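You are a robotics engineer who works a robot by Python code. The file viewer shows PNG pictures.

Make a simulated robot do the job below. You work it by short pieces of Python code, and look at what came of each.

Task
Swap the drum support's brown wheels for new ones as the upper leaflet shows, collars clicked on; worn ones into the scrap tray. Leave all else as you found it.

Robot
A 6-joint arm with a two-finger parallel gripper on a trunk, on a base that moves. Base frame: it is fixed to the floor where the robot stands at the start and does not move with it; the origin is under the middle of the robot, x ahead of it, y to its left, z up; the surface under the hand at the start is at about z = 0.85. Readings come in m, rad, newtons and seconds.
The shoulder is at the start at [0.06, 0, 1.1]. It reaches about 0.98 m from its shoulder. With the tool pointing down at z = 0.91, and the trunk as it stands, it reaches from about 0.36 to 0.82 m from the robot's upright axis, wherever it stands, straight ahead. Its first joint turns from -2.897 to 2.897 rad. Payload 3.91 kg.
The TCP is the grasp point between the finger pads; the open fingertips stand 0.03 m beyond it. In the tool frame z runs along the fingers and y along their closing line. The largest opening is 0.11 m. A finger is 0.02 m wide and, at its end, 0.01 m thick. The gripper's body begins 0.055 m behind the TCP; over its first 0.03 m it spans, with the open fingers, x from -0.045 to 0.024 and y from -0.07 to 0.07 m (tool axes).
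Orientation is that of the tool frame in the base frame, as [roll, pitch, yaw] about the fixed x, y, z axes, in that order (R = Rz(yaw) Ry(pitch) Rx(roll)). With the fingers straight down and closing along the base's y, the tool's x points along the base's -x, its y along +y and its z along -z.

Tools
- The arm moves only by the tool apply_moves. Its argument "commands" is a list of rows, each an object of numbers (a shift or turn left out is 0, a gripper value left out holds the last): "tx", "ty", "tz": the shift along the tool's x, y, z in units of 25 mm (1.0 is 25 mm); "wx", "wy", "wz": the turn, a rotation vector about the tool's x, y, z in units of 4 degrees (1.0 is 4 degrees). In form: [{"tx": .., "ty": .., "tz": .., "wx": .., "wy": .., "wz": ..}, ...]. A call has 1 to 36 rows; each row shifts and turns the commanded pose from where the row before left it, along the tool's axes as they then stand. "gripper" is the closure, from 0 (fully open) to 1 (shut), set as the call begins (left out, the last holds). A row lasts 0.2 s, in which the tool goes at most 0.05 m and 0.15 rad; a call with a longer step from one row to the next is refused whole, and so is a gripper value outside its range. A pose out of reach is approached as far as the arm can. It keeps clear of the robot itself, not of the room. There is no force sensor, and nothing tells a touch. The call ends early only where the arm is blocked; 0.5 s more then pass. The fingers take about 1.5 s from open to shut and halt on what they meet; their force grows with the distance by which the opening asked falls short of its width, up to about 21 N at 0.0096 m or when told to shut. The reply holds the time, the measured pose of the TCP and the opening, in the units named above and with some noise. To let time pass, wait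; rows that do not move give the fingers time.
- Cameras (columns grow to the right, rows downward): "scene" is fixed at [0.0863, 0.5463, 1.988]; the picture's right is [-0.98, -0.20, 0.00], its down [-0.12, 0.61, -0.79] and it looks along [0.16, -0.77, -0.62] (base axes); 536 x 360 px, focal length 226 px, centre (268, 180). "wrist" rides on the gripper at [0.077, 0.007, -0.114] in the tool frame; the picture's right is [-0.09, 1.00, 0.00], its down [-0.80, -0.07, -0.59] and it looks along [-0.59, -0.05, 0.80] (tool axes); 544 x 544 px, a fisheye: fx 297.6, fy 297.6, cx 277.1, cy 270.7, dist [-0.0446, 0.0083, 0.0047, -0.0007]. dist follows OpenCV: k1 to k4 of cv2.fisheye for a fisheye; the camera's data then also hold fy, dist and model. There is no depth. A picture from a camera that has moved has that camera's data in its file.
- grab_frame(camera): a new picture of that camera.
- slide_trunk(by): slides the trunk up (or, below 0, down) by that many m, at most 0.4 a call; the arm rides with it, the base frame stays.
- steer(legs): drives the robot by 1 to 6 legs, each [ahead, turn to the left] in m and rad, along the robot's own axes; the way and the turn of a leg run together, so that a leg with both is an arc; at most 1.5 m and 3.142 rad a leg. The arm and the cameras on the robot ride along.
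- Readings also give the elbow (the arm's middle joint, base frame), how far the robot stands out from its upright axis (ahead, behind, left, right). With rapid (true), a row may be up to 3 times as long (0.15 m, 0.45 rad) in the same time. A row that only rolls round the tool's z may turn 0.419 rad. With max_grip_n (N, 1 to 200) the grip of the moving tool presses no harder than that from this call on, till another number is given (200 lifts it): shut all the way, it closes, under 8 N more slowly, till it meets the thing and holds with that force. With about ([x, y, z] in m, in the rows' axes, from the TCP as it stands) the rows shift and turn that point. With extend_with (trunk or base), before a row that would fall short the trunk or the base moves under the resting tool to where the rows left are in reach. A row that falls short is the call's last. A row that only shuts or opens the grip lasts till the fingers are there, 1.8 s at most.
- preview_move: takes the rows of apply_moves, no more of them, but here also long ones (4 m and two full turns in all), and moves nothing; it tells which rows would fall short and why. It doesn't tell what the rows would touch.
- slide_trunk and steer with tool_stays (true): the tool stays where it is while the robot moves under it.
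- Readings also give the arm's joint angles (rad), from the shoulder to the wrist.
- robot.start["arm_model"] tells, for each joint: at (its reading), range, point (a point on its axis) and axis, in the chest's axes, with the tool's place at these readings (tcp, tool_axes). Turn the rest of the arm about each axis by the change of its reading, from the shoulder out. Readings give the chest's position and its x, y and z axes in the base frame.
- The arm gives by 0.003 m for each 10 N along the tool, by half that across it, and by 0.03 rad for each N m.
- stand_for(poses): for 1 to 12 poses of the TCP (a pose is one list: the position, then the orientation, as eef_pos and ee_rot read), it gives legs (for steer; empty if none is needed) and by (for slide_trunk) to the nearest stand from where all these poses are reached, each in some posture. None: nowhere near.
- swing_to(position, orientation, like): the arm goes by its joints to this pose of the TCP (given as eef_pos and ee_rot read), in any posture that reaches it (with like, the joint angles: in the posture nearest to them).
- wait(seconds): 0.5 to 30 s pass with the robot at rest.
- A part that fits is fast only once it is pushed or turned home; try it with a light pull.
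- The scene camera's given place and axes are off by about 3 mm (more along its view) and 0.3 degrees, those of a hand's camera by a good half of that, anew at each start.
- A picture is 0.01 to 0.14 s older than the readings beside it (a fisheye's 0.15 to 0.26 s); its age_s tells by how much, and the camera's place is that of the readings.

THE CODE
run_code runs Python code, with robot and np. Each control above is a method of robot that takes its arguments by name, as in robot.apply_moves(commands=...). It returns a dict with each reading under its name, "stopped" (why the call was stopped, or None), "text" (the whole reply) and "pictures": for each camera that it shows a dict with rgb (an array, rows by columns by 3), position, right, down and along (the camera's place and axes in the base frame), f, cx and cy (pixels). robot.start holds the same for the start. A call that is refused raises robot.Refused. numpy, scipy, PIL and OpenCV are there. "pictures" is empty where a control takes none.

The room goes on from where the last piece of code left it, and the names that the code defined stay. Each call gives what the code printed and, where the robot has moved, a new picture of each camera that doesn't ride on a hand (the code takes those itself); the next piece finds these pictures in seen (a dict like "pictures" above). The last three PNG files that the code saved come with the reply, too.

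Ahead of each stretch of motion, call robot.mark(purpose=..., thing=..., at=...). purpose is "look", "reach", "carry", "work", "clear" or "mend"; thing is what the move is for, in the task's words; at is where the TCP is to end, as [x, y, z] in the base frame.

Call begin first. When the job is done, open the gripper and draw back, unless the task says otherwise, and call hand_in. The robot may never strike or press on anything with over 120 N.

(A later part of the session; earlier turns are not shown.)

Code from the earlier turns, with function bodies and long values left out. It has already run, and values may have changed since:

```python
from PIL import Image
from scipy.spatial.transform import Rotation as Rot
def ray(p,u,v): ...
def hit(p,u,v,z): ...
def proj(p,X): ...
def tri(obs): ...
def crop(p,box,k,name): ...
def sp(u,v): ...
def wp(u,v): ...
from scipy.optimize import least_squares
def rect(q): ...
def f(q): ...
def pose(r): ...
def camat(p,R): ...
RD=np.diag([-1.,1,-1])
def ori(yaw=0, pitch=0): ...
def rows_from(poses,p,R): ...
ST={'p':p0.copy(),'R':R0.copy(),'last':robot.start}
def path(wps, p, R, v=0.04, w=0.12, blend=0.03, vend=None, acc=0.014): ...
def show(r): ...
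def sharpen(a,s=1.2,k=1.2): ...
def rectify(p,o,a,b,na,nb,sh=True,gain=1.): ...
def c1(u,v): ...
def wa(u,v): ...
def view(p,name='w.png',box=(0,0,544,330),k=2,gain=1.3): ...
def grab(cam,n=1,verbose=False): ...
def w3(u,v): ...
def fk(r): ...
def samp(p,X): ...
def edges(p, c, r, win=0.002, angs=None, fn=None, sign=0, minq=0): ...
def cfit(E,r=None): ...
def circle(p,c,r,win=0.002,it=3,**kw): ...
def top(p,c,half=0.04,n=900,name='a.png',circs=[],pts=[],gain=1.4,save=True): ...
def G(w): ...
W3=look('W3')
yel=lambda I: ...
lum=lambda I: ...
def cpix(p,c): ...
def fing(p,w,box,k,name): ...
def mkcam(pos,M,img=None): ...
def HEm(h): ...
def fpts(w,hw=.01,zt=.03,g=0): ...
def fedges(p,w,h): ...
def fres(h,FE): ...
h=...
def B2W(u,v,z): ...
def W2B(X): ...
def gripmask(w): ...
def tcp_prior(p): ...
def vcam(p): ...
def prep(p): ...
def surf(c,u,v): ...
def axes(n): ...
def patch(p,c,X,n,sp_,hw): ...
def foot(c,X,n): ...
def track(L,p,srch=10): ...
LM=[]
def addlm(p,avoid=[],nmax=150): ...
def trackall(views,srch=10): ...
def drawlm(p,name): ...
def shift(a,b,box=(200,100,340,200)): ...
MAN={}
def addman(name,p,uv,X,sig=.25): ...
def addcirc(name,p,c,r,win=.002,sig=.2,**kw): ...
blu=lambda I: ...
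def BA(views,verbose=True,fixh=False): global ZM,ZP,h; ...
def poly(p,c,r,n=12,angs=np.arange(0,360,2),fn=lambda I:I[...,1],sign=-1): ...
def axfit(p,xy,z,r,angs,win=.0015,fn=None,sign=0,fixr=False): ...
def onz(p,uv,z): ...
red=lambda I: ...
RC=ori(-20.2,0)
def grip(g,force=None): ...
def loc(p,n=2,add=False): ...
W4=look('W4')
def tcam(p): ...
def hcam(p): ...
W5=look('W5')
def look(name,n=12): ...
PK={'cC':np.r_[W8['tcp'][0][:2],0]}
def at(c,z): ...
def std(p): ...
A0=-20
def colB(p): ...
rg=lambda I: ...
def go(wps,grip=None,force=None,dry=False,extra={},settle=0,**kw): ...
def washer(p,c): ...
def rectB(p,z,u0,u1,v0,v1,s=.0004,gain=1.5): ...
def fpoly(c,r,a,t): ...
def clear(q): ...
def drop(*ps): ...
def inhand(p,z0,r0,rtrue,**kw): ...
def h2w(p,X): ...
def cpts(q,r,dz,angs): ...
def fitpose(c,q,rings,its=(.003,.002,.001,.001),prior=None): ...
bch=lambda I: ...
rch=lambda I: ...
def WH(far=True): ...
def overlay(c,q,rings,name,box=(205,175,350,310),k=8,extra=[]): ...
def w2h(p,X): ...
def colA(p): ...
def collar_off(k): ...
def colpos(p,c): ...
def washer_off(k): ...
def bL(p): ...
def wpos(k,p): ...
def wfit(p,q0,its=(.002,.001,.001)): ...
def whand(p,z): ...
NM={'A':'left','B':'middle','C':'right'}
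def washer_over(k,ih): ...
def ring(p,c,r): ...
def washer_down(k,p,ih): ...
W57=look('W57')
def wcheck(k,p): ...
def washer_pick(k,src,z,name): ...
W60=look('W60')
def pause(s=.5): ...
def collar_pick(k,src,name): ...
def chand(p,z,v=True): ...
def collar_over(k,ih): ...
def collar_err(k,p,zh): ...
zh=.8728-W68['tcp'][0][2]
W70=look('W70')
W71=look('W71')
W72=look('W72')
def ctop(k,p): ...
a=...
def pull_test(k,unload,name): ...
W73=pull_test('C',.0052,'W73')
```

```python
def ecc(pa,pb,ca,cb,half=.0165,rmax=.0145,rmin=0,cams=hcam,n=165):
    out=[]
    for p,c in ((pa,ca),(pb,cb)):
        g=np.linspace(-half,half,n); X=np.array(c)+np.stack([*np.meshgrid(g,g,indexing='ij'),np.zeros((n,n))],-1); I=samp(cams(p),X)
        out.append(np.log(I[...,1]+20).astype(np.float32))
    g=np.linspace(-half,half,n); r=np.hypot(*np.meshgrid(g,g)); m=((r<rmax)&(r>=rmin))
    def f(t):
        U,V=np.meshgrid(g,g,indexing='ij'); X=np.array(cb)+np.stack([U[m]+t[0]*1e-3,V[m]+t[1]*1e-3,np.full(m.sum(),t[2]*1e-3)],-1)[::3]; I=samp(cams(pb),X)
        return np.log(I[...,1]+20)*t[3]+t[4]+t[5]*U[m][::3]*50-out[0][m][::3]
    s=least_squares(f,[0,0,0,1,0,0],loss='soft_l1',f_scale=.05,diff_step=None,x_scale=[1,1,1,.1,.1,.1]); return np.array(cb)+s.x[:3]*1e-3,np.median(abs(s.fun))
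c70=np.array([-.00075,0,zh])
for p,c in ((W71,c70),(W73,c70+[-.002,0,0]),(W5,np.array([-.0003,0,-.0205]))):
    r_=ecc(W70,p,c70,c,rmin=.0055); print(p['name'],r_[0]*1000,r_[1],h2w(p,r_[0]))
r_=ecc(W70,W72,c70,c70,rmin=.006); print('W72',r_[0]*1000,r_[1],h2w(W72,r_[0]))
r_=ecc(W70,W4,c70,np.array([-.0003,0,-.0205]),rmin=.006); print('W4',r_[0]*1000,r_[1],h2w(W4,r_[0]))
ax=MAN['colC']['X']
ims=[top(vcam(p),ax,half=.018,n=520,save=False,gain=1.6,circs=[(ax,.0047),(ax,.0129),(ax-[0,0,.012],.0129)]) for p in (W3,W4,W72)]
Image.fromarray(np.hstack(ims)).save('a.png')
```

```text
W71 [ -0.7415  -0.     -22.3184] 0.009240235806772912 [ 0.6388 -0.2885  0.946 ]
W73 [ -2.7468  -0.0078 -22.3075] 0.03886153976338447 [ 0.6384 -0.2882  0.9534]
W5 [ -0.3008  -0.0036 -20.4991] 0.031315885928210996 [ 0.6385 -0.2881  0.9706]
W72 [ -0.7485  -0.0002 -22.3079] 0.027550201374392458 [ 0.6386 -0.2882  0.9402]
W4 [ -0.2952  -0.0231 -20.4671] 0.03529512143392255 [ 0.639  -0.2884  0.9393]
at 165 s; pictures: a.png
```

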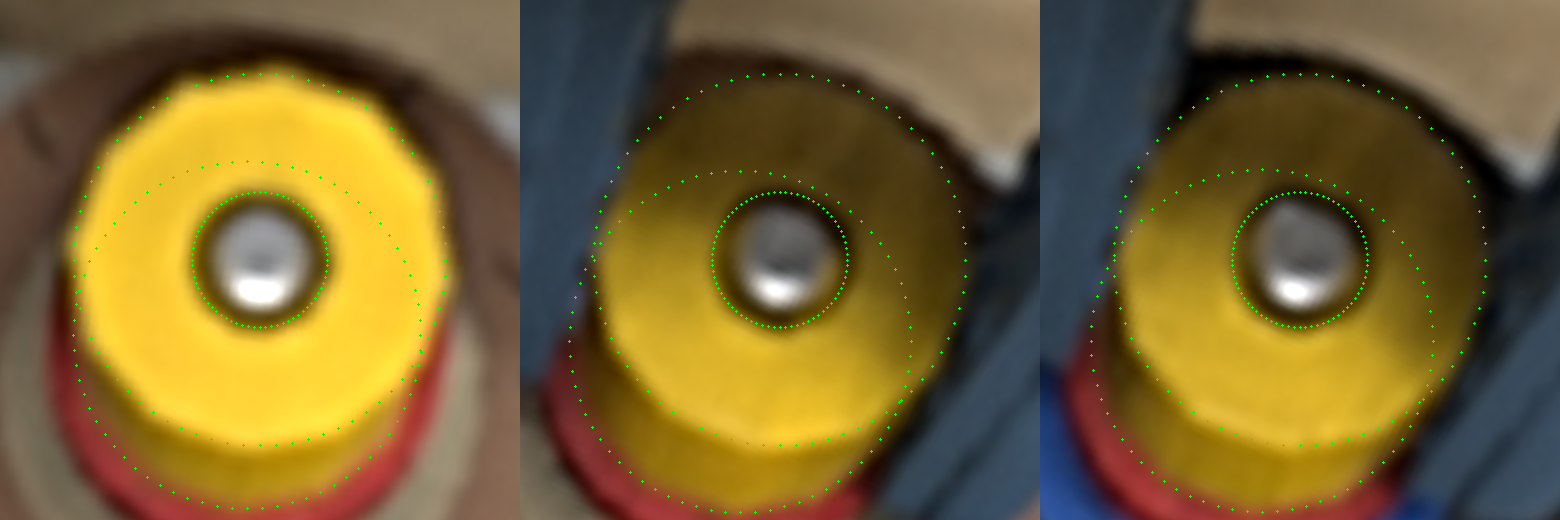

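```python
def ecc(pa,pb,ca,cb,rmax=.0142,rmin=.0055,ymax=.0112):
    g=np.arange(-.015,.0151,.0004); U,V=np.meshgrid(g,g,indexing='ij'); r=np.hypot(U,V); m=(r<rmax)&(r>=rmin)&(abs(V)<ymax); U,V=U[m],V[m]
    F=lambda I:(yel(I.astype(float))/(I.astype(float).sum(-1)/3+10),np.log(I[...,1].astype(float)+20))
    ca_=hcam(pa); ca_['f32']=ca_['f32'].astype(float); cb_=hcam(pb); cb_['f32']=cb_['f32'].astype(float)
    A=F(samp(ca_,np.array(ca)+np.c_[U,V,0*U]))
    def f(t):
        Bv=F(samp(cb_,np.array(cb)+np.c_[U,V,0*U]+(t[:3]-1)*1e-3)); out=[]
        for a,b in zip(A,Bv):
            M=np.c_[b,np.ones(len(U)),U,V,U*U,V*V]; out.append(M@np.linalg.lstsq(M,a,rcond=None)[0]-a)
        return np.concatenate(out)
    s=least_squares(f,[1.,1,1],loss='soft_l1',f_scale=.03,diff_step=.02); return np.array(cb)+(s.x[:3]-1)*1e-3,np.median(abs(s.fun))
for p,c in ((W71,c70),(W73,c70+[-.002,0,0]),(W72,c70),(W5,np.array([-.0003,0,-.0205])),(W4,np.array([-.0003,0,-.0205]))):
    r_=ecc(W70,p,c70,c); print(p['name'],r_[0]*1000,round(r_[1],3),h2w(p,r_[0]))
r_=ecc(W4,W72,np.array([-.0003,0,-.0205]),c70,rmin=.003); print('W72 vs W4',r_[0]*1000,r_[1],h2w(W72,r_[0]),h2w(W4,np.array([-.0003,0,-.0205])))
chand(W73,zh); chand(W70,zh)
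for p in (W70,W71,W72,W73): print(p['name'],p['read']['joint angles'],p['tcp'][0],p['cmd'][0])
```

```text
W71 [ -0.8429   0.0004 -22.1096] 0.015 [ 0.6387 -0.2885  0.9462]
W73 [ -1.7228  -0.0059 -24.5248] 0.021 [ 0.6393 -0.2886  0.9512]
W72 [ -6.7127   0.5424 -10.1783] 0.042 [ 0.6332 -0.2858  0.9524]
W5 [ -0.7086  -0.027  -20.0409] 0.032 [ 0.6381 -0.2879  0.971 ]
W4 [-5.8393  0.4415 -9.3497] 0.038 [ 0.634  -0.2861  0.9504]
W72 vs W4 [ -0.7721   0.1306 -22.2628] 0.02180117402030257 [ 0.6386 -0.2881  0.9403] [ 0.639  -0.2883  0.9393]
W73 hole [ -1.74   0.07 -22.32] 5.393 0.45 rim [ -3.73   0.15 -22.32] 12.369 0.17
W70 hole [ -0.78   0.01 -22.32] 4.73 0.09 rim [ -1.54  -0.   -22.32] 12.633 0.18
W70 [0.464, 0.812, 0.0, 1.326, 0.005, 1.007, -0.117] [ 0.6398 -0.2886  0.975 ] [ 0.6411 -0.289   0.9758]
W71 [0.464, 0.82, 0.0, 1.332, 0.005, 0.993, -0.117] [ 0.6395 -0.2889  0.9683] [ 0.6412 -0.289   0.9678]
W72 [0.464, 0.833, 0.0, 1.328, 0.007, 0.988, -0.117] [ 0.6393 -0.2886  0.9625] [ 0.6414 -0.2888  0.9573]
W73 [0.461, 0.812, 0.0, 1.323, -0.002, 1.009, -0.11] [ 0.641  -0.2892  0.9757] [ 0.6414 -0.2888  0.9775]
at 165 s; pictures: none, as the robot has not moved
```

```python
def cmeas(k,p):
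    # collar top height if it is centred on the axle; also its place in the hand
    ax=MAN['col'+k]['X']; cm=vcam(p); rgb=lambda I:I[...,1]
    z0=ax[2]+.0005
    near=axfit(p,ax[:2],z0,.0126,np.r_[160:201:2]+A0,.002,fn=rgb,sign=-1,fixr=True)[0]
    a=circle(cm,at(ax,z0),.0047,.002,fn=yel,sign=1)[0]; hh=w2h(p,a); c=hcam(p)['position']; hx=c+(hh-c)*(-.0223-c[2])/(hh[2]-c[2])
    D=a-cm['position']; u=RC@RD@np.array([1.,0,0]); t=((ax-cm['position'])@u)/(D@u); zz=(cm['position']+t*D)[2]
    print(p['name'],'top z: near edge %.4f hole %.4f'%(near,zz),'| hand x at -22.3: %.2f'%(hx[0]*1000),'| tcp',p['tcp'][0],'dz cmd %.2f'%((p['tcp'][0][2]-p['cmd'][0][2])*1000 if 'cmd' in p else 0))
for p in (W3,W4,W72): cmeas('C',p)
robot.mark(purpose='mend',thing='right collar, press home again',at=at(ST['p'],.9635).tolist())
go([(ST['p']+[-.0002,.0004,-.001],RC,.001),(ST['p']+[-.0002,.0004,-.0165],RC,.004)],grip=1,force=200,acc=.006,blend=.0003,settle=2)
W74=look('W74'); loc(W74,0); cmeas('C',W74)
view(W74,'a.png',(220,170,340,275),8,1.8)
```

```text
W3 top z: near edge 0.9382 hole 0.9392 | hand x at -22.3: -13.77 | tcp [ 0.6374 -0.29    0.994 ] dz cmd 0.00
W4 top z: near edge 0.9382 hole 0.9394 | hand x at -22.3: 0.86 | tcp [ 0.6394 -0.2885  0.9597] dz cmd -0.45
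W72 top z: near edge 0.9382 hole 0.9396 | hand x at -22.3: -0.59 | tcp [ 0.6393 -0.2886  0.9625] dz cmd 5.20
t 167.2 pos [ 0.6396 -0.2889  0.9661] err mm [-1.6 -0.5  5.1] rot err deg [-0.15  0.18  0.23] w 0.0243 stopped None
W74 55; W74 57; W74 top z: near edge 0.9384 hole 0.9388 | hand x at -22.3: -3.23 | tcp [ 0.6404 -0.2888  0.9645] dz cmd 3.49
at 167 s; pictures: scene, a.png
```

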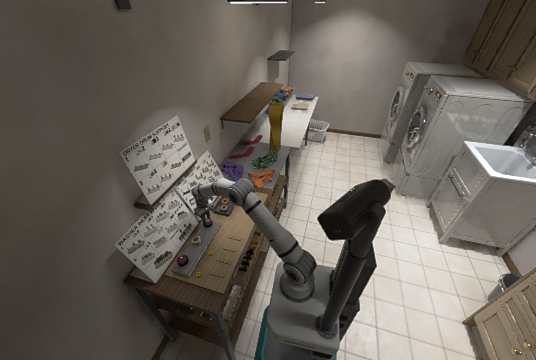

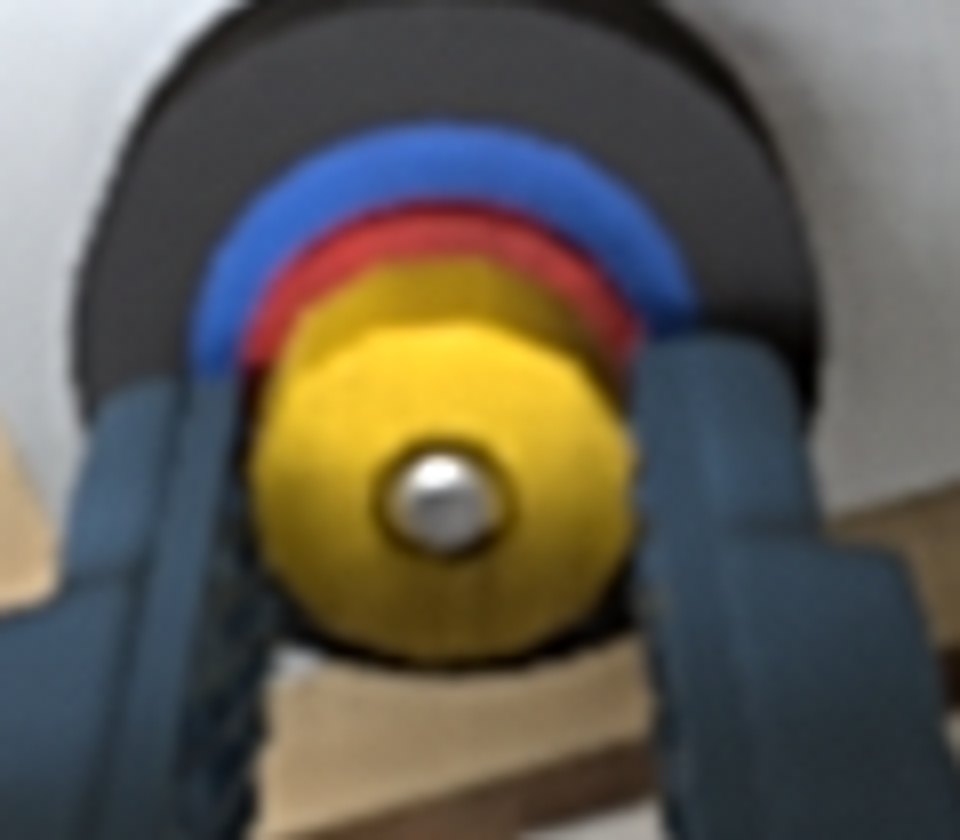

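```python
go([(ST['p']+[0,0,-.0035],RC,.003)],acc=.01,settle=1)
W75=look('W75'); loc(W75,0); cmeas('C',W75)
go([(ST['p']+[0,0,-.003],RC,.003)],acc=.01,settle=1)
W76=look('W76'); loc(W76,0); cmeas('C',W76)
ax=MAN['colC']['X']
ims=[top(vcam(p),ax,half=.018,n=520,save=False,gain=1.6,circs=[(ax,.0047),(ax,.0129),(ax-[0,0,.012],.0129)]) for p in (W74,W75,W76)]
Image.fromarray(np.hstack(ims)).save('a.png')
```

```text
t 167.9 pos [ 0.6396 -0.289   0.966 ] err mm [-1.6 -0.6  8.5] rot err deg [ 0.15 -0.18  0.11] w 0.0243 stopped None
W75 55; W75 56; W75 top z: near edge 0.9383 hole 0.9391 | hand x at -22.3: -2.97 | tcp [ 0.6403 -0.2889  0.9643] dz cmd 6.75
t 168.6 pos [ 0.6401 -0.2891  0.9634] err mm [-1.1 -0.7  8.9] rot err deg [ 0.19 -0.25  0.11] w 0.0248 stopped None
W76 53; W76 53; W76 top z: near edge 0.9380 hole 0.9393 | hand x at -22.3: -2.27 | tcp [ 0.6403 -0.289   0.9632] dz cmd 8.66
at 169 s; pictures: scene, a.png
```

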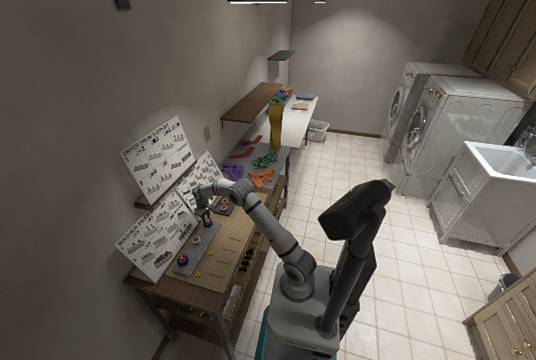

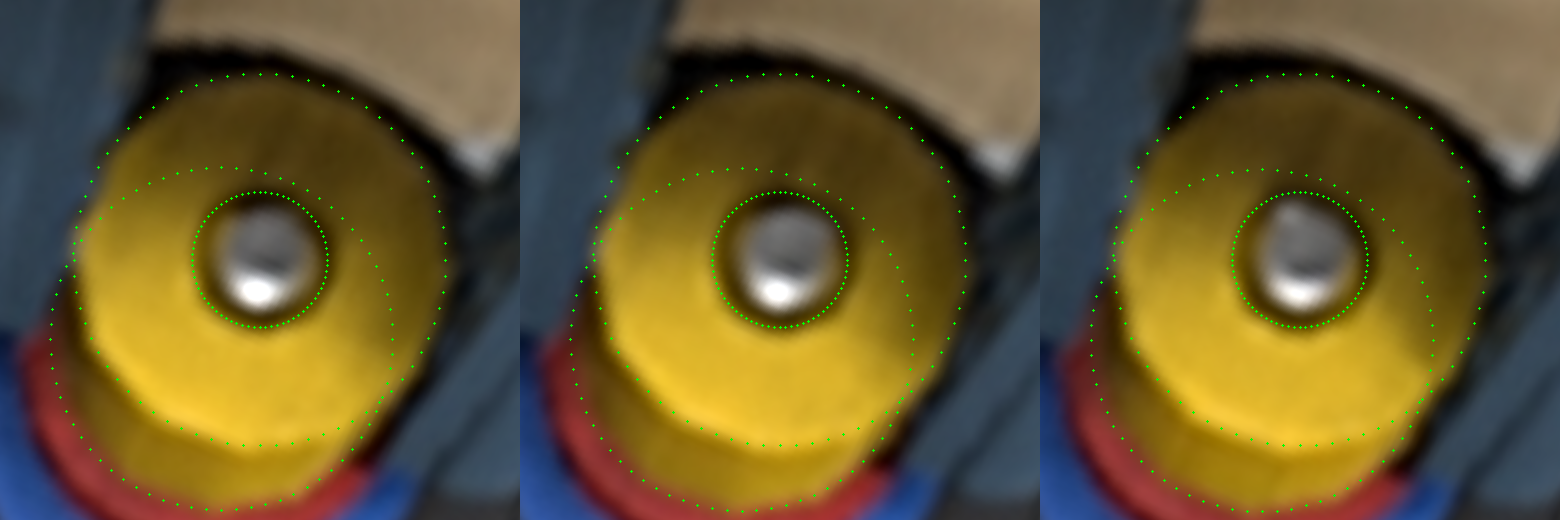

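```python
robot.mark(purpose='work',thing='right collar, light pull to check the click',at=at(ST['p'],.968).tolist())
go([(ST['p']+[0,0,.008],RC,.006)],acc=.02)
r_=robot.apply_moves(commands=[{}]*3,gripper=1.0,max_grip_n=1); ST['last']=r_; show(r_)
W77=look('W77'); loc(W77,0); cmeas('C',W77)
go([(ST['p']+[0,0,.005],RC,.0025)],acc=.006,settle=2)
W78=look('W78'); loc(W78,0); cmeas('C',W78)
ims=[top(vcam(p),ax,half=.018,n=520,save=False,gain=1.6,circs=[(ax,.0047),(ax,.0129),(ax-[0,0,.012],.0129)]) for p in (W76,W77,W78)]
Image.fromarray(np.hstack(ims)).save('a.png')
```

```text
t 169.3 pos [ 0.6403 -0.2891  0.9634] err mm [-0.9 -0.7  0.9] rot err deg [ 0.17 -0.12  0.17] w 0.0246 stopped None
t 170.0 pos [ 0.6403 -0.2891  0.9633] err mm [-0.9 -0.7  0.8] rot err deg [ 0.17 -0.12  0.17] w 0.0248 stopped None
W77 57; W77 53; W77 top z: near edge 0.9382 hole 0.9392 | hand x at -22.3: -2.04 | tcp [ 0.6404 -0.2889  0.9626] dz cmd 0.13
t 171.1 pos [ 0.6406 -0.2886  0.9668] err mm [-0.6 -0.2 -0.7] rot err deg [ 0.21 -0.02  0.17] w 0.0248 stopped None
W78 54; W78 56; W78 top z: near edge 0.9398 hole 0.9387 | hand x at -22.3: -4.40 | tcp [ 0.6405 -0.2885  0.9667] dz cmd -0.77
at 171 s; pictures: scene, a.png
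```

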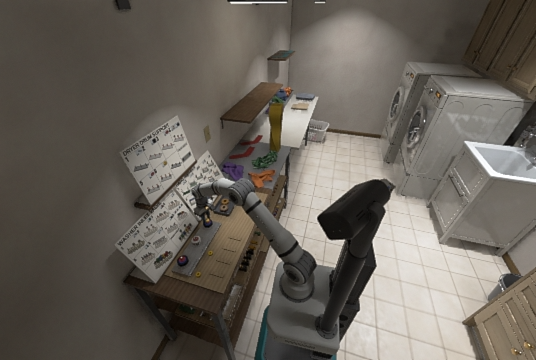

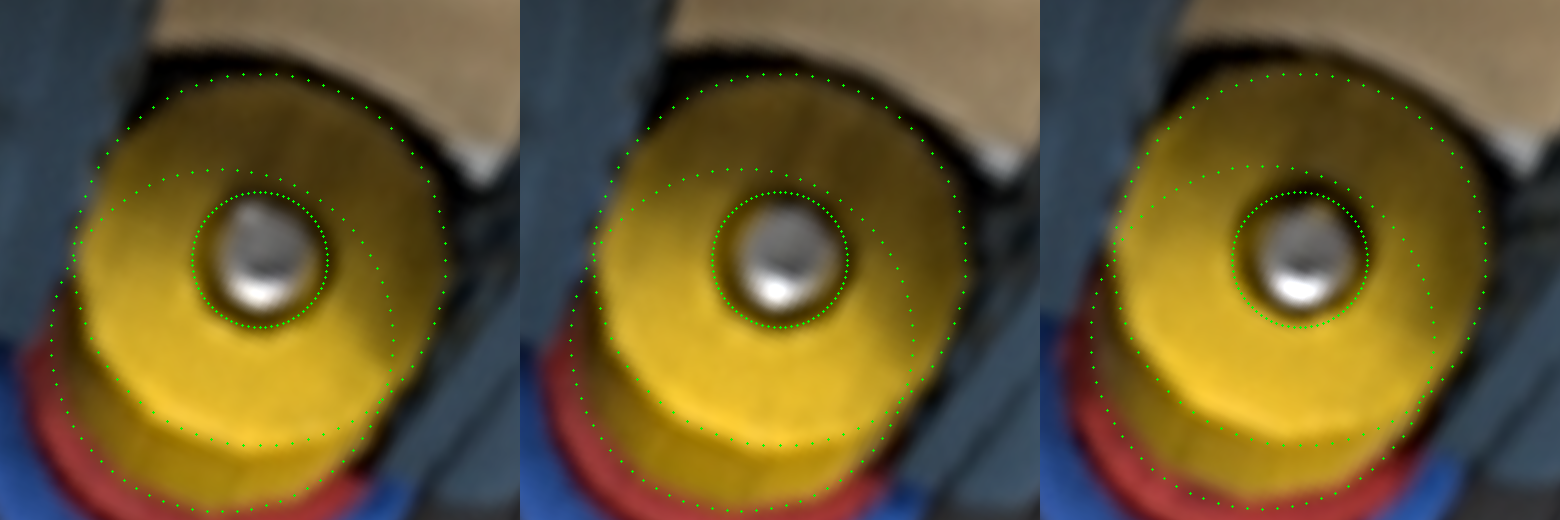

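```python
robot.mark(purpose='clear',thing='right collar',at=at(ST['p'],.99).tolist())
grip(G(.042),force=200)
W79=look('W79'); loc(W79,0); cmeas('C',W79)
ims=[top(vcam(p),ax,half=.018,n=520,save=False,gain=1.6,circs=[(ax,.0047),(ax,.0129),(ax-[0,0,.012],.0129)]) for p in (W4,W78,W79)]
Image.fromarray(np.hstack(ims)).save('a.png')
```

```text
t 171.7 pos [ 0.6399 -0.2883  0.9664] err mm [-1.3  0.1 -1.1] rot err deg [0.14 0.13 0.11] w 0.0419 stopped None
W79 52; W79 52; W79 top z: near edge 0.9393 hole 0.9403 | hand x at -22.3: -2.88 | tcp [ 0.6397 -0.2883  0.9669] dz cmd -0.65
at 172 s; pictures: scene, a.png
```

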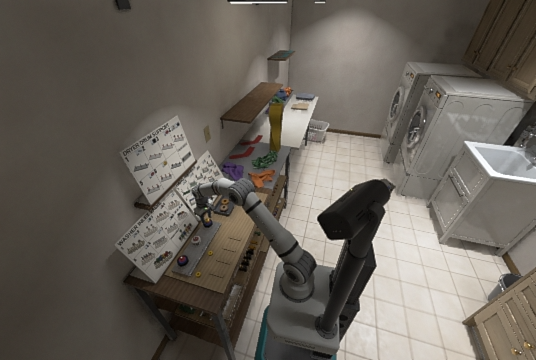

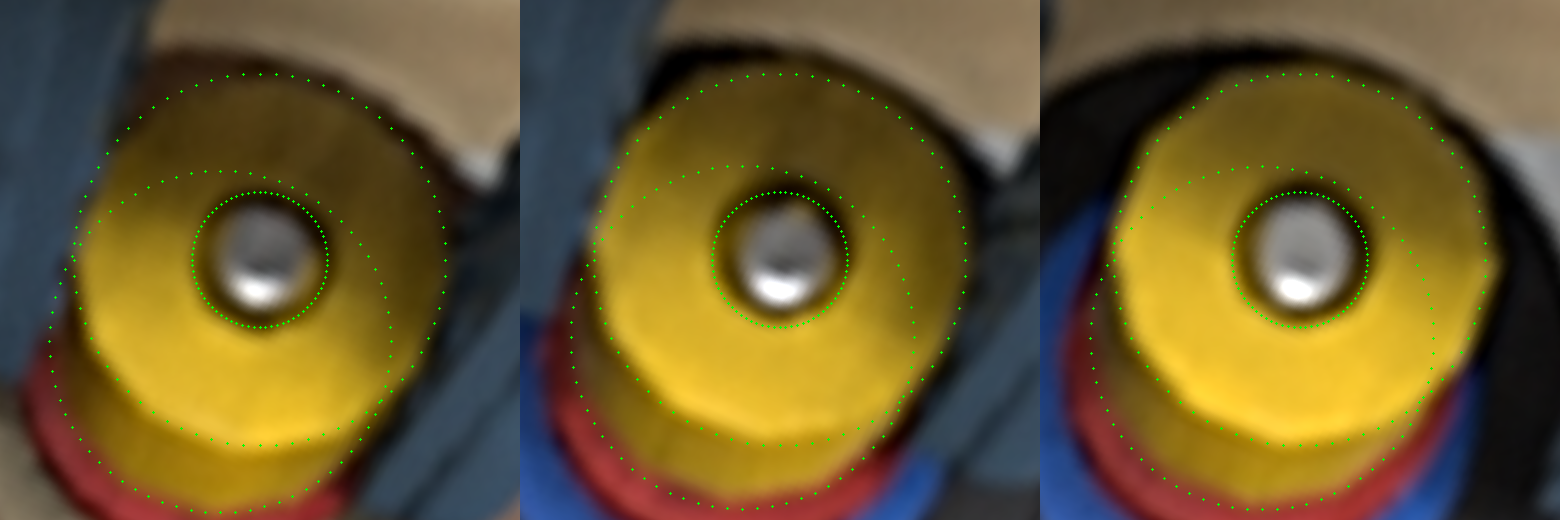

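```python
pause(1.0)
W80=look('W80',20); loc(W80,0); cmeas('C',W80)
ims=[top(vcam(p),ax,half=.018,n=520,save=False,gain=1.6,circs=[(ax,.0047),(ax,.0129),(ax-[0,0,.012],.0129)]) for p in (W3,W79,W80)]
Image.fromarray(np.hstack(ims)).save('a.png')
for p in (W3,W4,W77,W78,W79,W80):
    cm=vcam(p); a=circle(cm,ax,.0047,.0015,fn=rch,sign=1); b=circle(cm,ax,.0129,.0015,fn=rch,sign=-1,angs=np.r_[-65:66:3,115:246:3]+A0); c_=circle(cm,ax,.003,.0012,fn=bch,sign=-1)
    print(p['name'],'hole',np.round((a[0]-ax)[:2]*1000,2),round(a[1]*1000,2),'rim',np.round((b[0]-ax)[:2]*1000,2),round(b[1]*1000,2),'pin',np.round((c_[0]-ax)[:2]*1000,2),round(c_[1]*1000,2))
```

```text
t 172.7 pos [ 0.64   -0.2883  0.9664] err mm [-1.2  0.1 -1.1] rot err deg [0.25 0.09 0.11] w 0.0419 stopped None
W80 51; W80 52; W80 top z: near edge 0.9394 hole 0.9403 | hand x at -22.3: -2.94 | tcp [ 0.6397 -0.2886  0.9668] dz cmd -0.68
W3 hole [-0.14 -0.04] 4.83 rim [-0.06 -0.  ] 12.94 pin [ 0.04 -0.06] 3.22
W4 hole [-0.07 -0.29] 4.96 rim [-0.42 -0.13] 12.79 pin [ 0.17 -0.36] 3.35
W77 hole [ 0.11 -0.26] 5.02 rim [-0.28 -0.13] 12.9 pin [ 0.16 -0.48] 3.39
W78 hole [ 0.74 -0.17] 4.93 rim [ 0.6  -0.06] 12.97 pin [ 0.29 -0.44] 3.28
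W79 hole [ 0.54 -0.22] 4.95 rim [ 0.38 -0.23] 13.0 pin [ 0.46 -0.25] 3.39
W80 hole [ 0.47 -0.24] 4.93 rim [ 0.4  -0.23] 12.99 pin [ 0.39 -0.36] 3.35
at 173 s; pictures: scene, a.png
```

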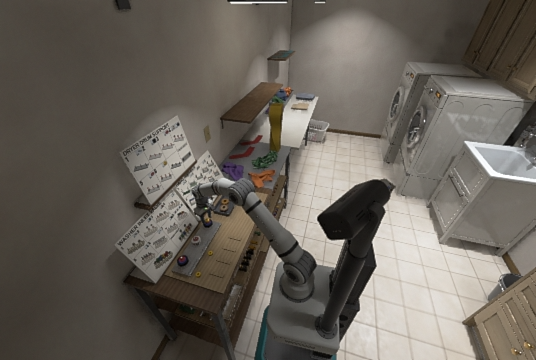

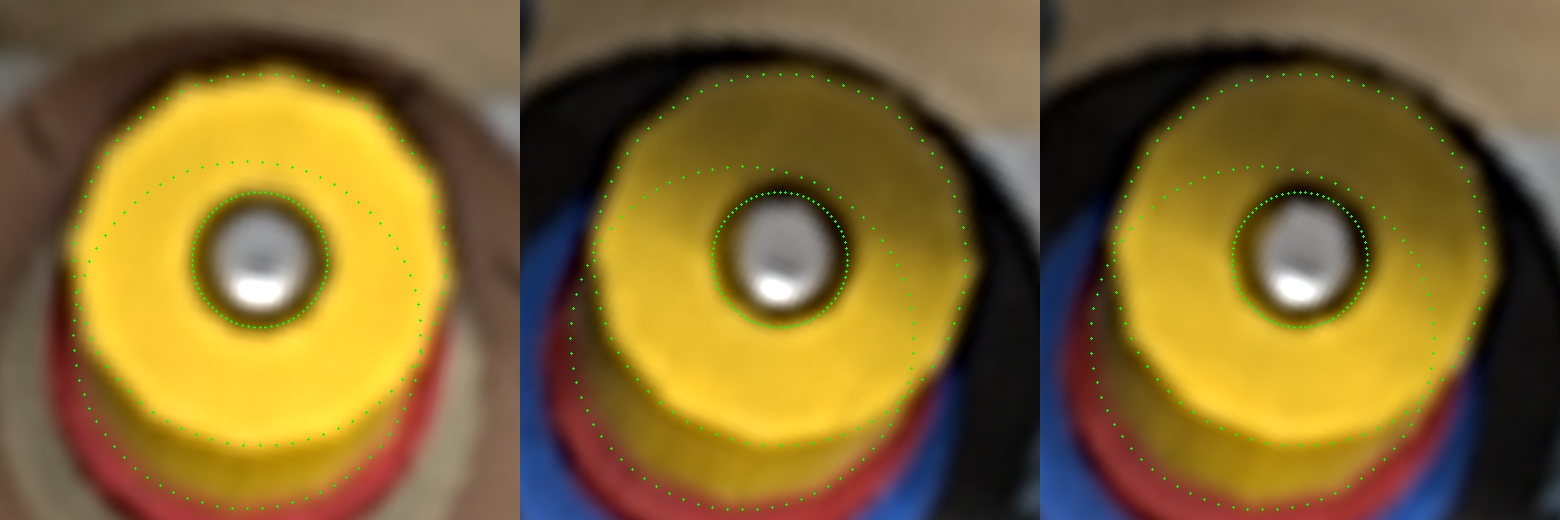

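```python
print('axle in hand',w2h(W80,ax)*1000)
def rel(p,k='C'):
    ax=MAN['col'+k]['X']; cm=vcam(p); u=(RC@RD@np.array([1.,0,0]))[:2]
    a=circle(cm,ax,.0047,.0018,fn=rch,sign=1); b=circle(cm,a[0],.0129,.0015,fn=rch,sign=-1,angs=np.r_[-65:66:3,115:246:3]+A0); c_=circle(cm,ax,.003,.0012,fn=bch,sign=-1)
    print(p['name'],'ahead mm: hole %.2f rim %.2f pin %.2f'%tuple((x[0]-ax)[:2]@u*1000 for x in (a,b,c_)),'tcp',p['tcp'][0],'dz cmd %.2f'%((p['tcp'][0][2]-p['cmd'][0][2])*1000 if 'cmd' in p else 0))
yh=w2h(W80,ax)[1]
robot.mark(purpose='work',thing='right collar, light pull to check the click',at=at(ST['p'],.965).tolist())
go([(ST['p']+RC@RD@np.array([-.0003,yh,-.0052]),RC,.004)],grip=G(.030),acc=.01)
r_=robot.apply_moves(commands=[{}],gripper=1.0,max_grip_n=1); ST['last']=r_; show(r_)
W81=look('W81'); loc(W81,0); rel(W81)
view(W81,'b.png',(220,170,340,275),6,1.8)
```

```text
axle in hand [ -0.5829   0.1086 -27.5811]
t 173.4 pos [ 0.6404 -0.2876  0.9619] err mm [-0.5  0.6 -0.4] rot err deg [0.14 0.13 0.11] w 0.0299 stopped None
t 174.5 pos [ 0.641  -0.2878  0.9616] err mm [ 0.1  0.4 -0.7] rot err deg [0.11 0.2  0.11] w 0.0249 stopped None
W81 53; W81 52; W81 ahead mm: hole 0.62 rim 0.27 pin 0.44 tcp [ 0.6401 -0.2882  0.9612] dz cmd -1.13
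at 175 s; pictures: scene, b.png
```

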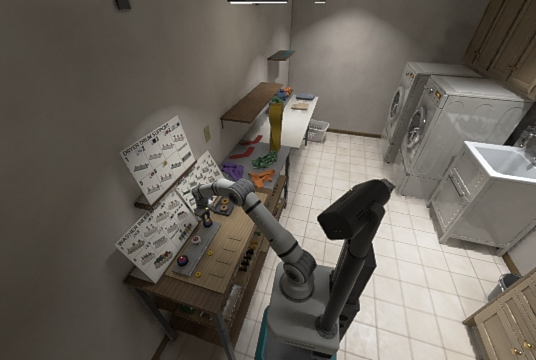

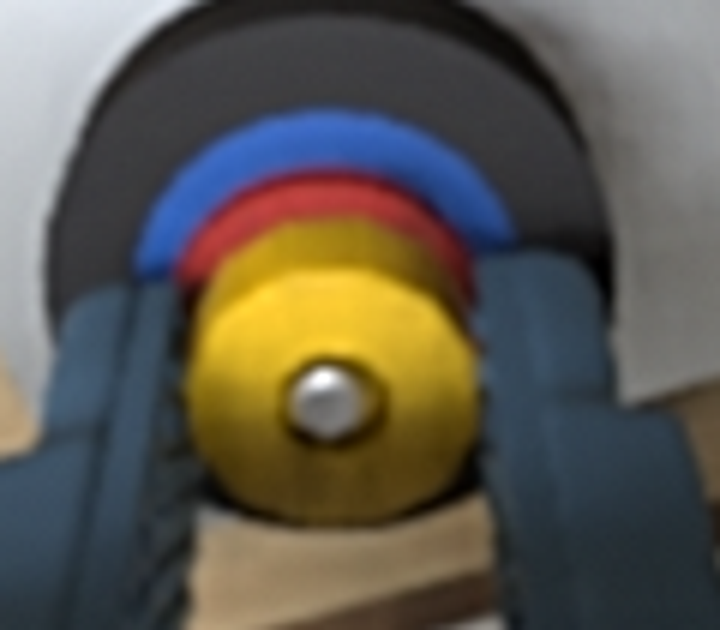

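```python
go([(ST['p']+[0,0,.003],RC,.0015)],acc=.006,settle=2)
W82=look('W82'); loc(W82,0); rel(W82)
print('collar shift in picture px',shift(W81['f32'],W82['f32'],(258,203,292,226)),'wheel',shift(W81['f32'],W82['f32'],(245,170,305,196)))
print('earlier test',shift(W77['f32'],W78['f32'],(258,200,292,222)),'wheel',shift(W77['f32'],W78['f32'],(245,165,305,192)))
for p in (W3,W4,W72,W76,W77,W78,W80): rel(p)
a=[np.array(Image.fromarray(np.clip(sharpen(p['f32'],1.2,.8)*1.7,0,255).astype(np.uint8)).crop((235,180,320,270)).resize((765,810),Image.BICUBIC)) for p in (W81,W82)]
Image.fromarray(np.hstack(a)).save('a.png')
```

```text
t 175.6 pos [ 0.6409 -0.2878  0.9652] err mm [-0.   0.4 -0.1] rot err deg [0.11 0.2  0.11] w 0.0249 stopped None
W82 54; W82 55; W82 ahead mm: hole 3.16 rim 2.49 pin 0.75 tcp [ 0.6404 -0.2884  0.9649] dz cmd -0.44
collar shift in picture px [ 0.3906 -0.0246] wheel [ 0.4267 -2.3504]
earlier test [-0.0597 -2.0166] wheel [-0.3351 -1.6331]
W3 ahead mm: hole -0.08 rim -0.02 pin 0.09 tcp [ 0.6375 -0.29    0.9939] dz cmd 0.00
W4 ahead mm: hole 0.08 rim -0.31 pin 0.31 tcp [ 0.6395 -0.2885  0.9597] dz cmd -0.54
W72 ahead mm: hole 0.20 rim -0.15 pin 0.42 tcp [ 0.6393 -0.2886  0.9625] dz cmd 5.16
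W76 ahead mm: hole 0.15 rim -0.21 pin 0.29 tcp [ 0.6403 -0.2889  0.9632] dz cmd 8.64
W77 ahead mm: hole 0.22 rim -0.18 pin 0.35 tcp [ 0.6404 -0.2889  0.9626] dz cmd 0.06
W78 ahead mm: hole 0.78 rim 0.61 pin 0.46 tcp [ 0.6405 -0.2884  0.9667] dz cmd -0.79
W80 ahead mm: hole 0.57 rim 0.49 pin 0.52 tcp [ 0.6397 -0.2886  0.9668] dz cmd -0.68
at 176 s; pictures: scene, a.png
```

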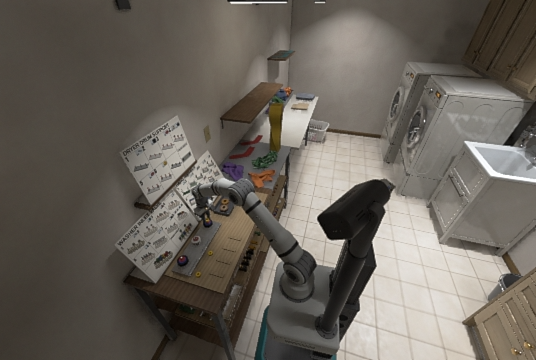

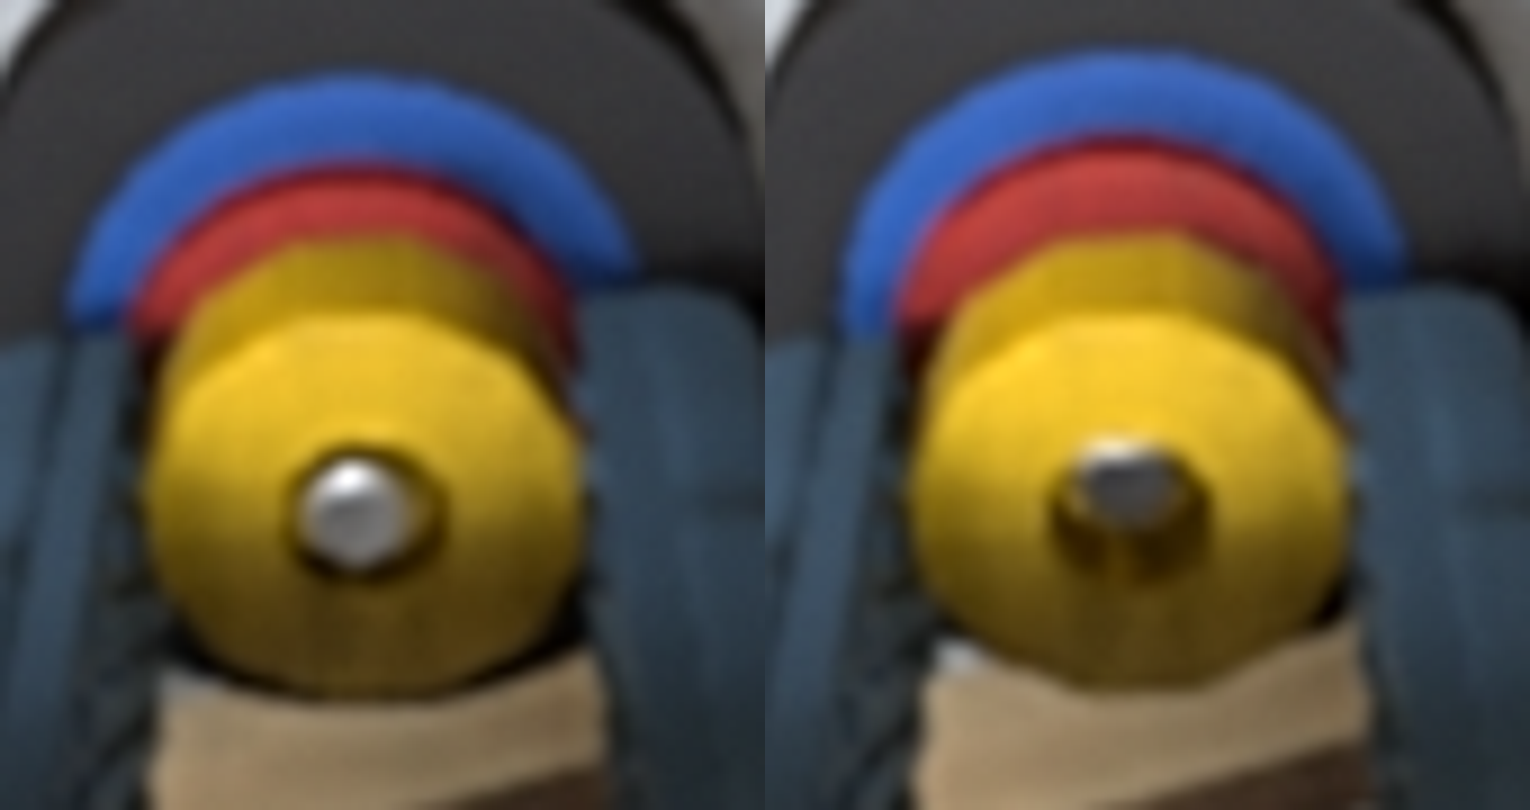

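```python
robot.mark(purpose='mend',thing='right collar, lift clear and press home again',at=at(ST['p'],.9605).tolist())
go([(ST['p']+[0,0,.008],RC,.004)],grip=1,force=200,acc=.008,settle=1)
W83=look('W83'); loc(W83,0)
cz=w2h(W81,at(ax,.9393))[2]-0; print('in-hand z if it had been at the seat in W81',cz)
a=chand(W83,cz+.0005); print(h2w(W83,a),ax,W83['tcp'][0])
view(W83,'a.png',(220,170,340,275),8,1.8)
```

```text
t 176.6 pos [ 0.641  -0.2887  0.9742] err mm [ 0.1 -0.5  0.9] rot err deg [0.11 0.2  0.11] w 0.0247 stopped None
W83 57; W83 55; in-hand z if it had been at the seat in W81 -0.021883726787119487
W83 hole [ -0.53  -0.1  -21.38] 4.793 0.09 rim [ -1.33  -0.14 -21.38] 12.755 0.19
[ 0.6397 -0.2885  0.9511] [ 0.6391 -0.2882  0.9393] [ 0.6403 -0.2886  0.9725]
at 177 s; pictures: scene, a.png
```

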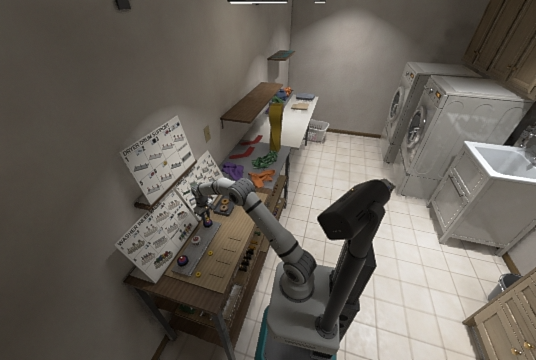

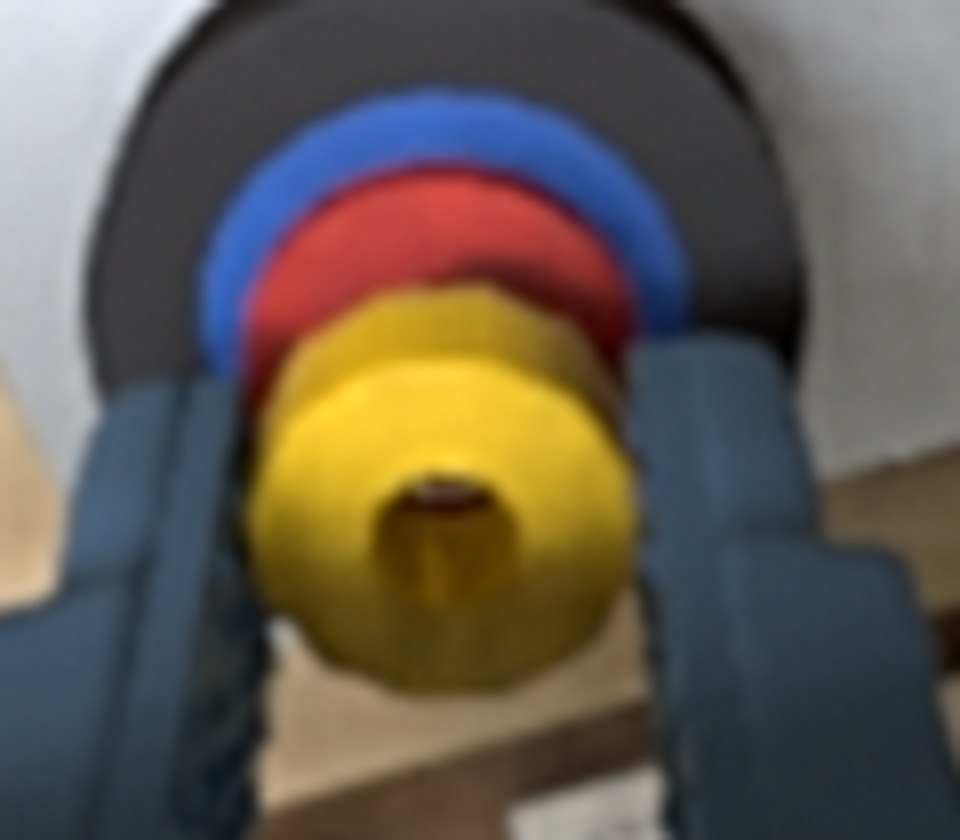

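```python
def qloc(p):
    # pose of one picture against the fixed map
    for srch in (8,4):
        trackall_q=[(L['X'],q) for L in LM if 'sd' in L and L['sd'][2]<.002 and L['ref'] is not p for q in [track(L,p,srch)] if q is not None]
        X=np.array([a for a,b in trackall_q]); UV=np.array([b for a,b in trackall_q]); P0,R0_=p['prior']; t,M=HEm(h)
        def f(x):
            R=Rot.from_rotvec(x[3:]*1e-3).as_matrix()@R0_; return np.r_[((proj(mkcam(P0+x[:3]*1e-3+R@t,R@M),X)-UV)/.12).ravel(),x[:3]/1.5,x[3:]/1.5]
        s=least_squares(f,np.zeros(6),loss='cauchy',f_scale=1.5,diff_step=None); p['tcp']=(P0+s.x[:3]*1e-3,Rot.from_rotvec(s.x[3:]*1e-3).as_matrix()@R0_)
    return len(X)
def snap(name):
    p=look(name); drop(p); qloc(p); return p
def rep_(p,ref):
    print(p['name'],'cmd z %.1f tcp z %.2f dz %.2f'%(p['cmd'][0][2]*1000,p['tcp'][0][2]*1000,(p['tcp'][0][2]-p['cmd'][0][2])*1000),'xy',p['tcp'][0][:2],'slip px',np.round(shift(ref['f32'],p['f32'],(258,209,292,224)),2))
xy=ST['p'][:2]+[-.0005,.0003]
go([(at(xy,ST['p'][2]-.0005),RC,.001),(at(xy,.9640),RC,.004)],acc=.008,blend=.0002,settle=2)
SEQ=[snap('P0')]; rep_(SEQ[0],SEQ[0])
for i in range(1,7):
    r_=robot.apply_moves(commands=[{'tz':.04},{}]); ST['last']=r_; ST['p']=ST['p']+ST['R']@[0,0,.001]
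    SEQ.append(snap('P%d'%i)); rep_(SEQ[-1],SEQ[0])
rel(SEQ[-1])
```

```text
t 177.9 pos [ 0.6403 -0.2882  0.9637] err mm [-0.1 -0.3 -0.3] rot err deg [0.09 0.15 0.11] w 0.0247 stopped None
P0 cmd z 964.0 tcp z 963.53 dz -0.47 xy [ 0.6394 -0.2885] slip px [-0. -0.]
P1 cmd z 963.0 tcp z 963.20 dz 0.20 xy [ 0.6395 -0.2883] slip px [0.26 0.02]
P2 cmd z 962.0 tcp z 962.20 dz 0.20 xy [ 0.6396 -0.2882] slip px [ 0.04 -0.08]
P3 cmd z 961.0 tcp z 961.11 dz 0.11 xy [ 0.6398 -0.2881] slip px [ 0.08 -0.05]
P4 cmd z 960.0 tcp z 960.27 dz 0.27 xy [ 0.6399 -0.2885] slip px [0.12 0.  ]
P5 cmd z 959.0 tcp z 959.91 dz 0.91 xy [ 0.6399 -0.2887] slip px [ 0.23 -0.  ]
P6 cmd z 958.0 tcp z 959.96 dz 1.96 xy [ 0.6399 -0.2887] slip px [0.45 0.01]
P6 ahead mm: hole 0.11 rim -0.27 pin 0.32 tcp [ 0.6399 -0.2887  0.96  ] dz cmd 1.96
at 181 s; pictures: scene
```

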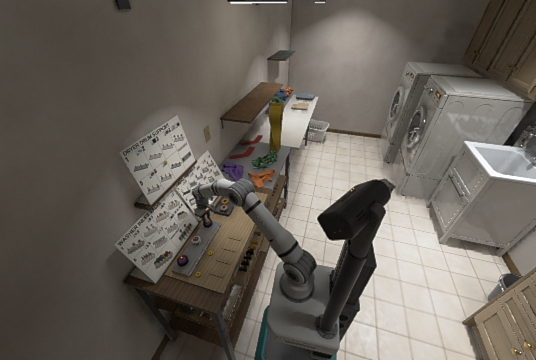

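```python
robot.mark(purpose='work',thing='right collar, press home',at=at(ST['p'],.96).tolist())
go([(at(ST['p'],.9545),RC,.004)],acc=.01)
P7=snap('P7'); rep_(P7,SEQ[0])
go([(at(ST['p'],.9590),RC,.005)],acc=.02)
robot.mark(purpose='clear',thing='right collar',at=at(ST['p'],.99).tolist())
grip(G(.042))
P8=snap('P8'); rel(P8); cmeas('C',P8); cmeas('C',W80); cmeas('C',W3)
ims=[top(vcam(p),ax,half=.018,n=520,save=False,gain=1.6,circs=[(ax,.0047),(ax,.0129),(ax-[0,0,.012],.0129)]) for p in (W3,W80,P8)]
Image.fromarray(np.hstack(ims)).save('a.png')
```

```text
t 181.7 pos [ 0.6406 -0.2892  0.9607] err mm [ 0.2 -1.3  6.2] rot err deg [0.23 0.04 0.17] w 0.0247 stopped None
P7 cmd z 954.5 tcp z 959.91 dz 5.41 xy [ 0.6399 -0.2887] slip px [0.5  0.02]
t 182.3 pos [ 0.6407 -0.2892  0.9607] err mm [ 0.3 -1.3  1.7] rot err deg [0.13 0.08 0.17] w 0.0247 stopped None
t 183.4 pos [ 0.6398 -0.2885  0.9575] err mm [-0.6 -0.6 -1.5] rot err deg [0.16 0.18 0.17] w 0.0425 stopped None
P8 ahead mm: hole 0.05 rim -0.19 pin 0.31 tcp [ 0.64   -0.2885  0.9573] dz cmd -1.73
P8 top z: near edge 0.9383 hole 0.9392 | hand x at -22.3: 1.52 | tcp [ 0.64   -0.2885  0.9573] dz cmd -1.73
W80 top z: near edge 0.9395 hole 0.9404 | hand x at -22.3: -2.93 | tcp [ 0.6397 -0.2886  0.9668] dz cmd -0.67
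W3 top z: near edge 0.9382 hole 0.9392 | hand x at -22.3: -13.77 | tcp [ 0.6375 -0.29    0.994 ] dz cmd 0.00
at 183 s; pictures: scene, a.png
```

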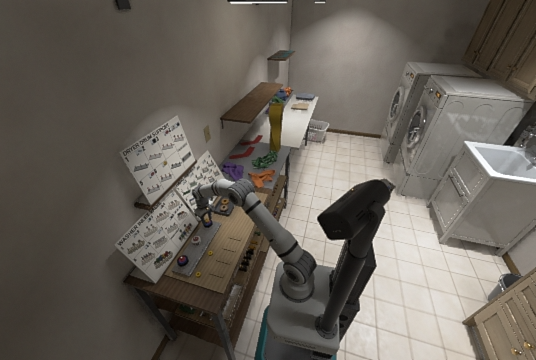

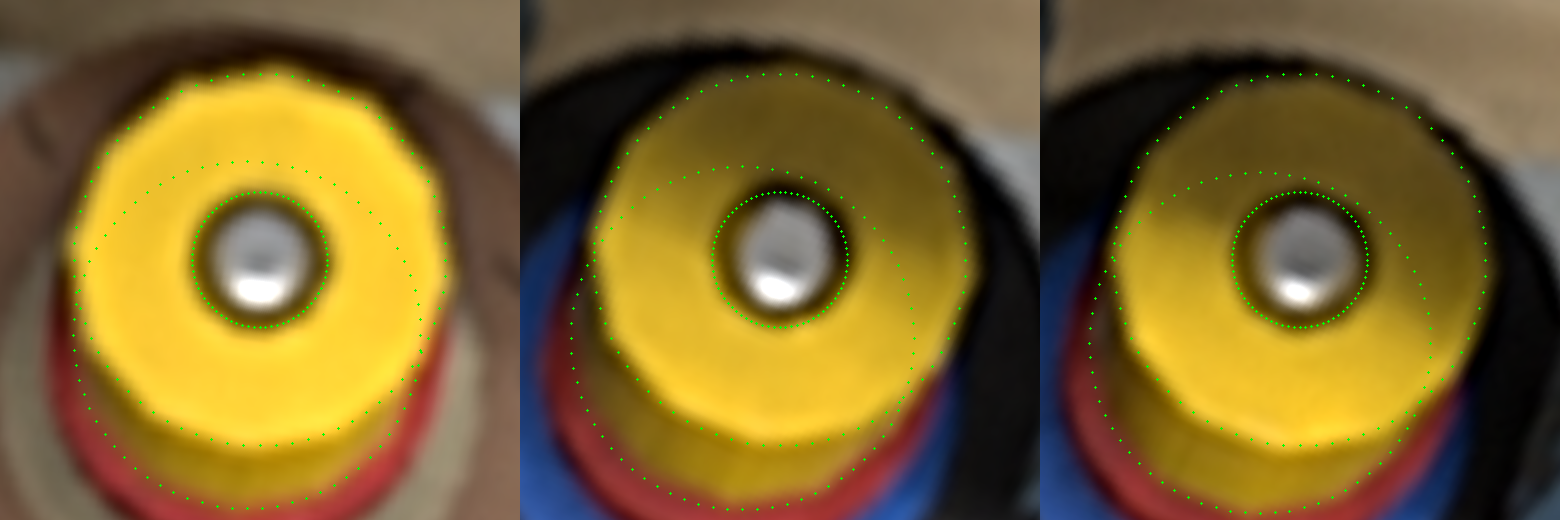

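```python
print(PK, NM)
for k,src in (('B',W60),('A',W57)):
    c=circle(vcam(src),at(PK['c'+k],.8733),.0129,.002,fn=yel,sign=-1); print(k,c[:3],src['tcp'][0])
view(W60,'w60.png',(0,0,544,544),2); view(W57,'w57.png',(0,0,544,544),2)
p=look('tmp'); drop(p); view(p,'w.png',(0,0,544,544),2)
```

```text
{'cC': array([ 0.5421, -0.2466,  0.8728]), 'wC': array([ 0.5359, -0.3136,  0.8624]), 'cB': array([ 0.5555, -0.1165,  0.8728]), 'wB': array([ 0.5479, -0.1815,  0.8624]), 'cA': array([0.5669, 0.0156, 0.8732]), 'wA': array([ 0.5598, -0.0504,  0.8627])} {'A': 'left', 'B': 'middle', 'C': 'right'}
B (array([ 0.5558, -0.1166,  0.8733]), np.float64(0.012929612521580444), np.float64(0.10008112761417196)) [ 0.6512 -0.1543  0.9518]
A (array([0.5669, 0.0155, 0.8733]), np.float64(0.012909461921281135), np.float64(0.09980872580620057)) [ 0.6612 -0.0189  0.9529]
at 183 s; pictures: w60.png, w57.png, w.png
```

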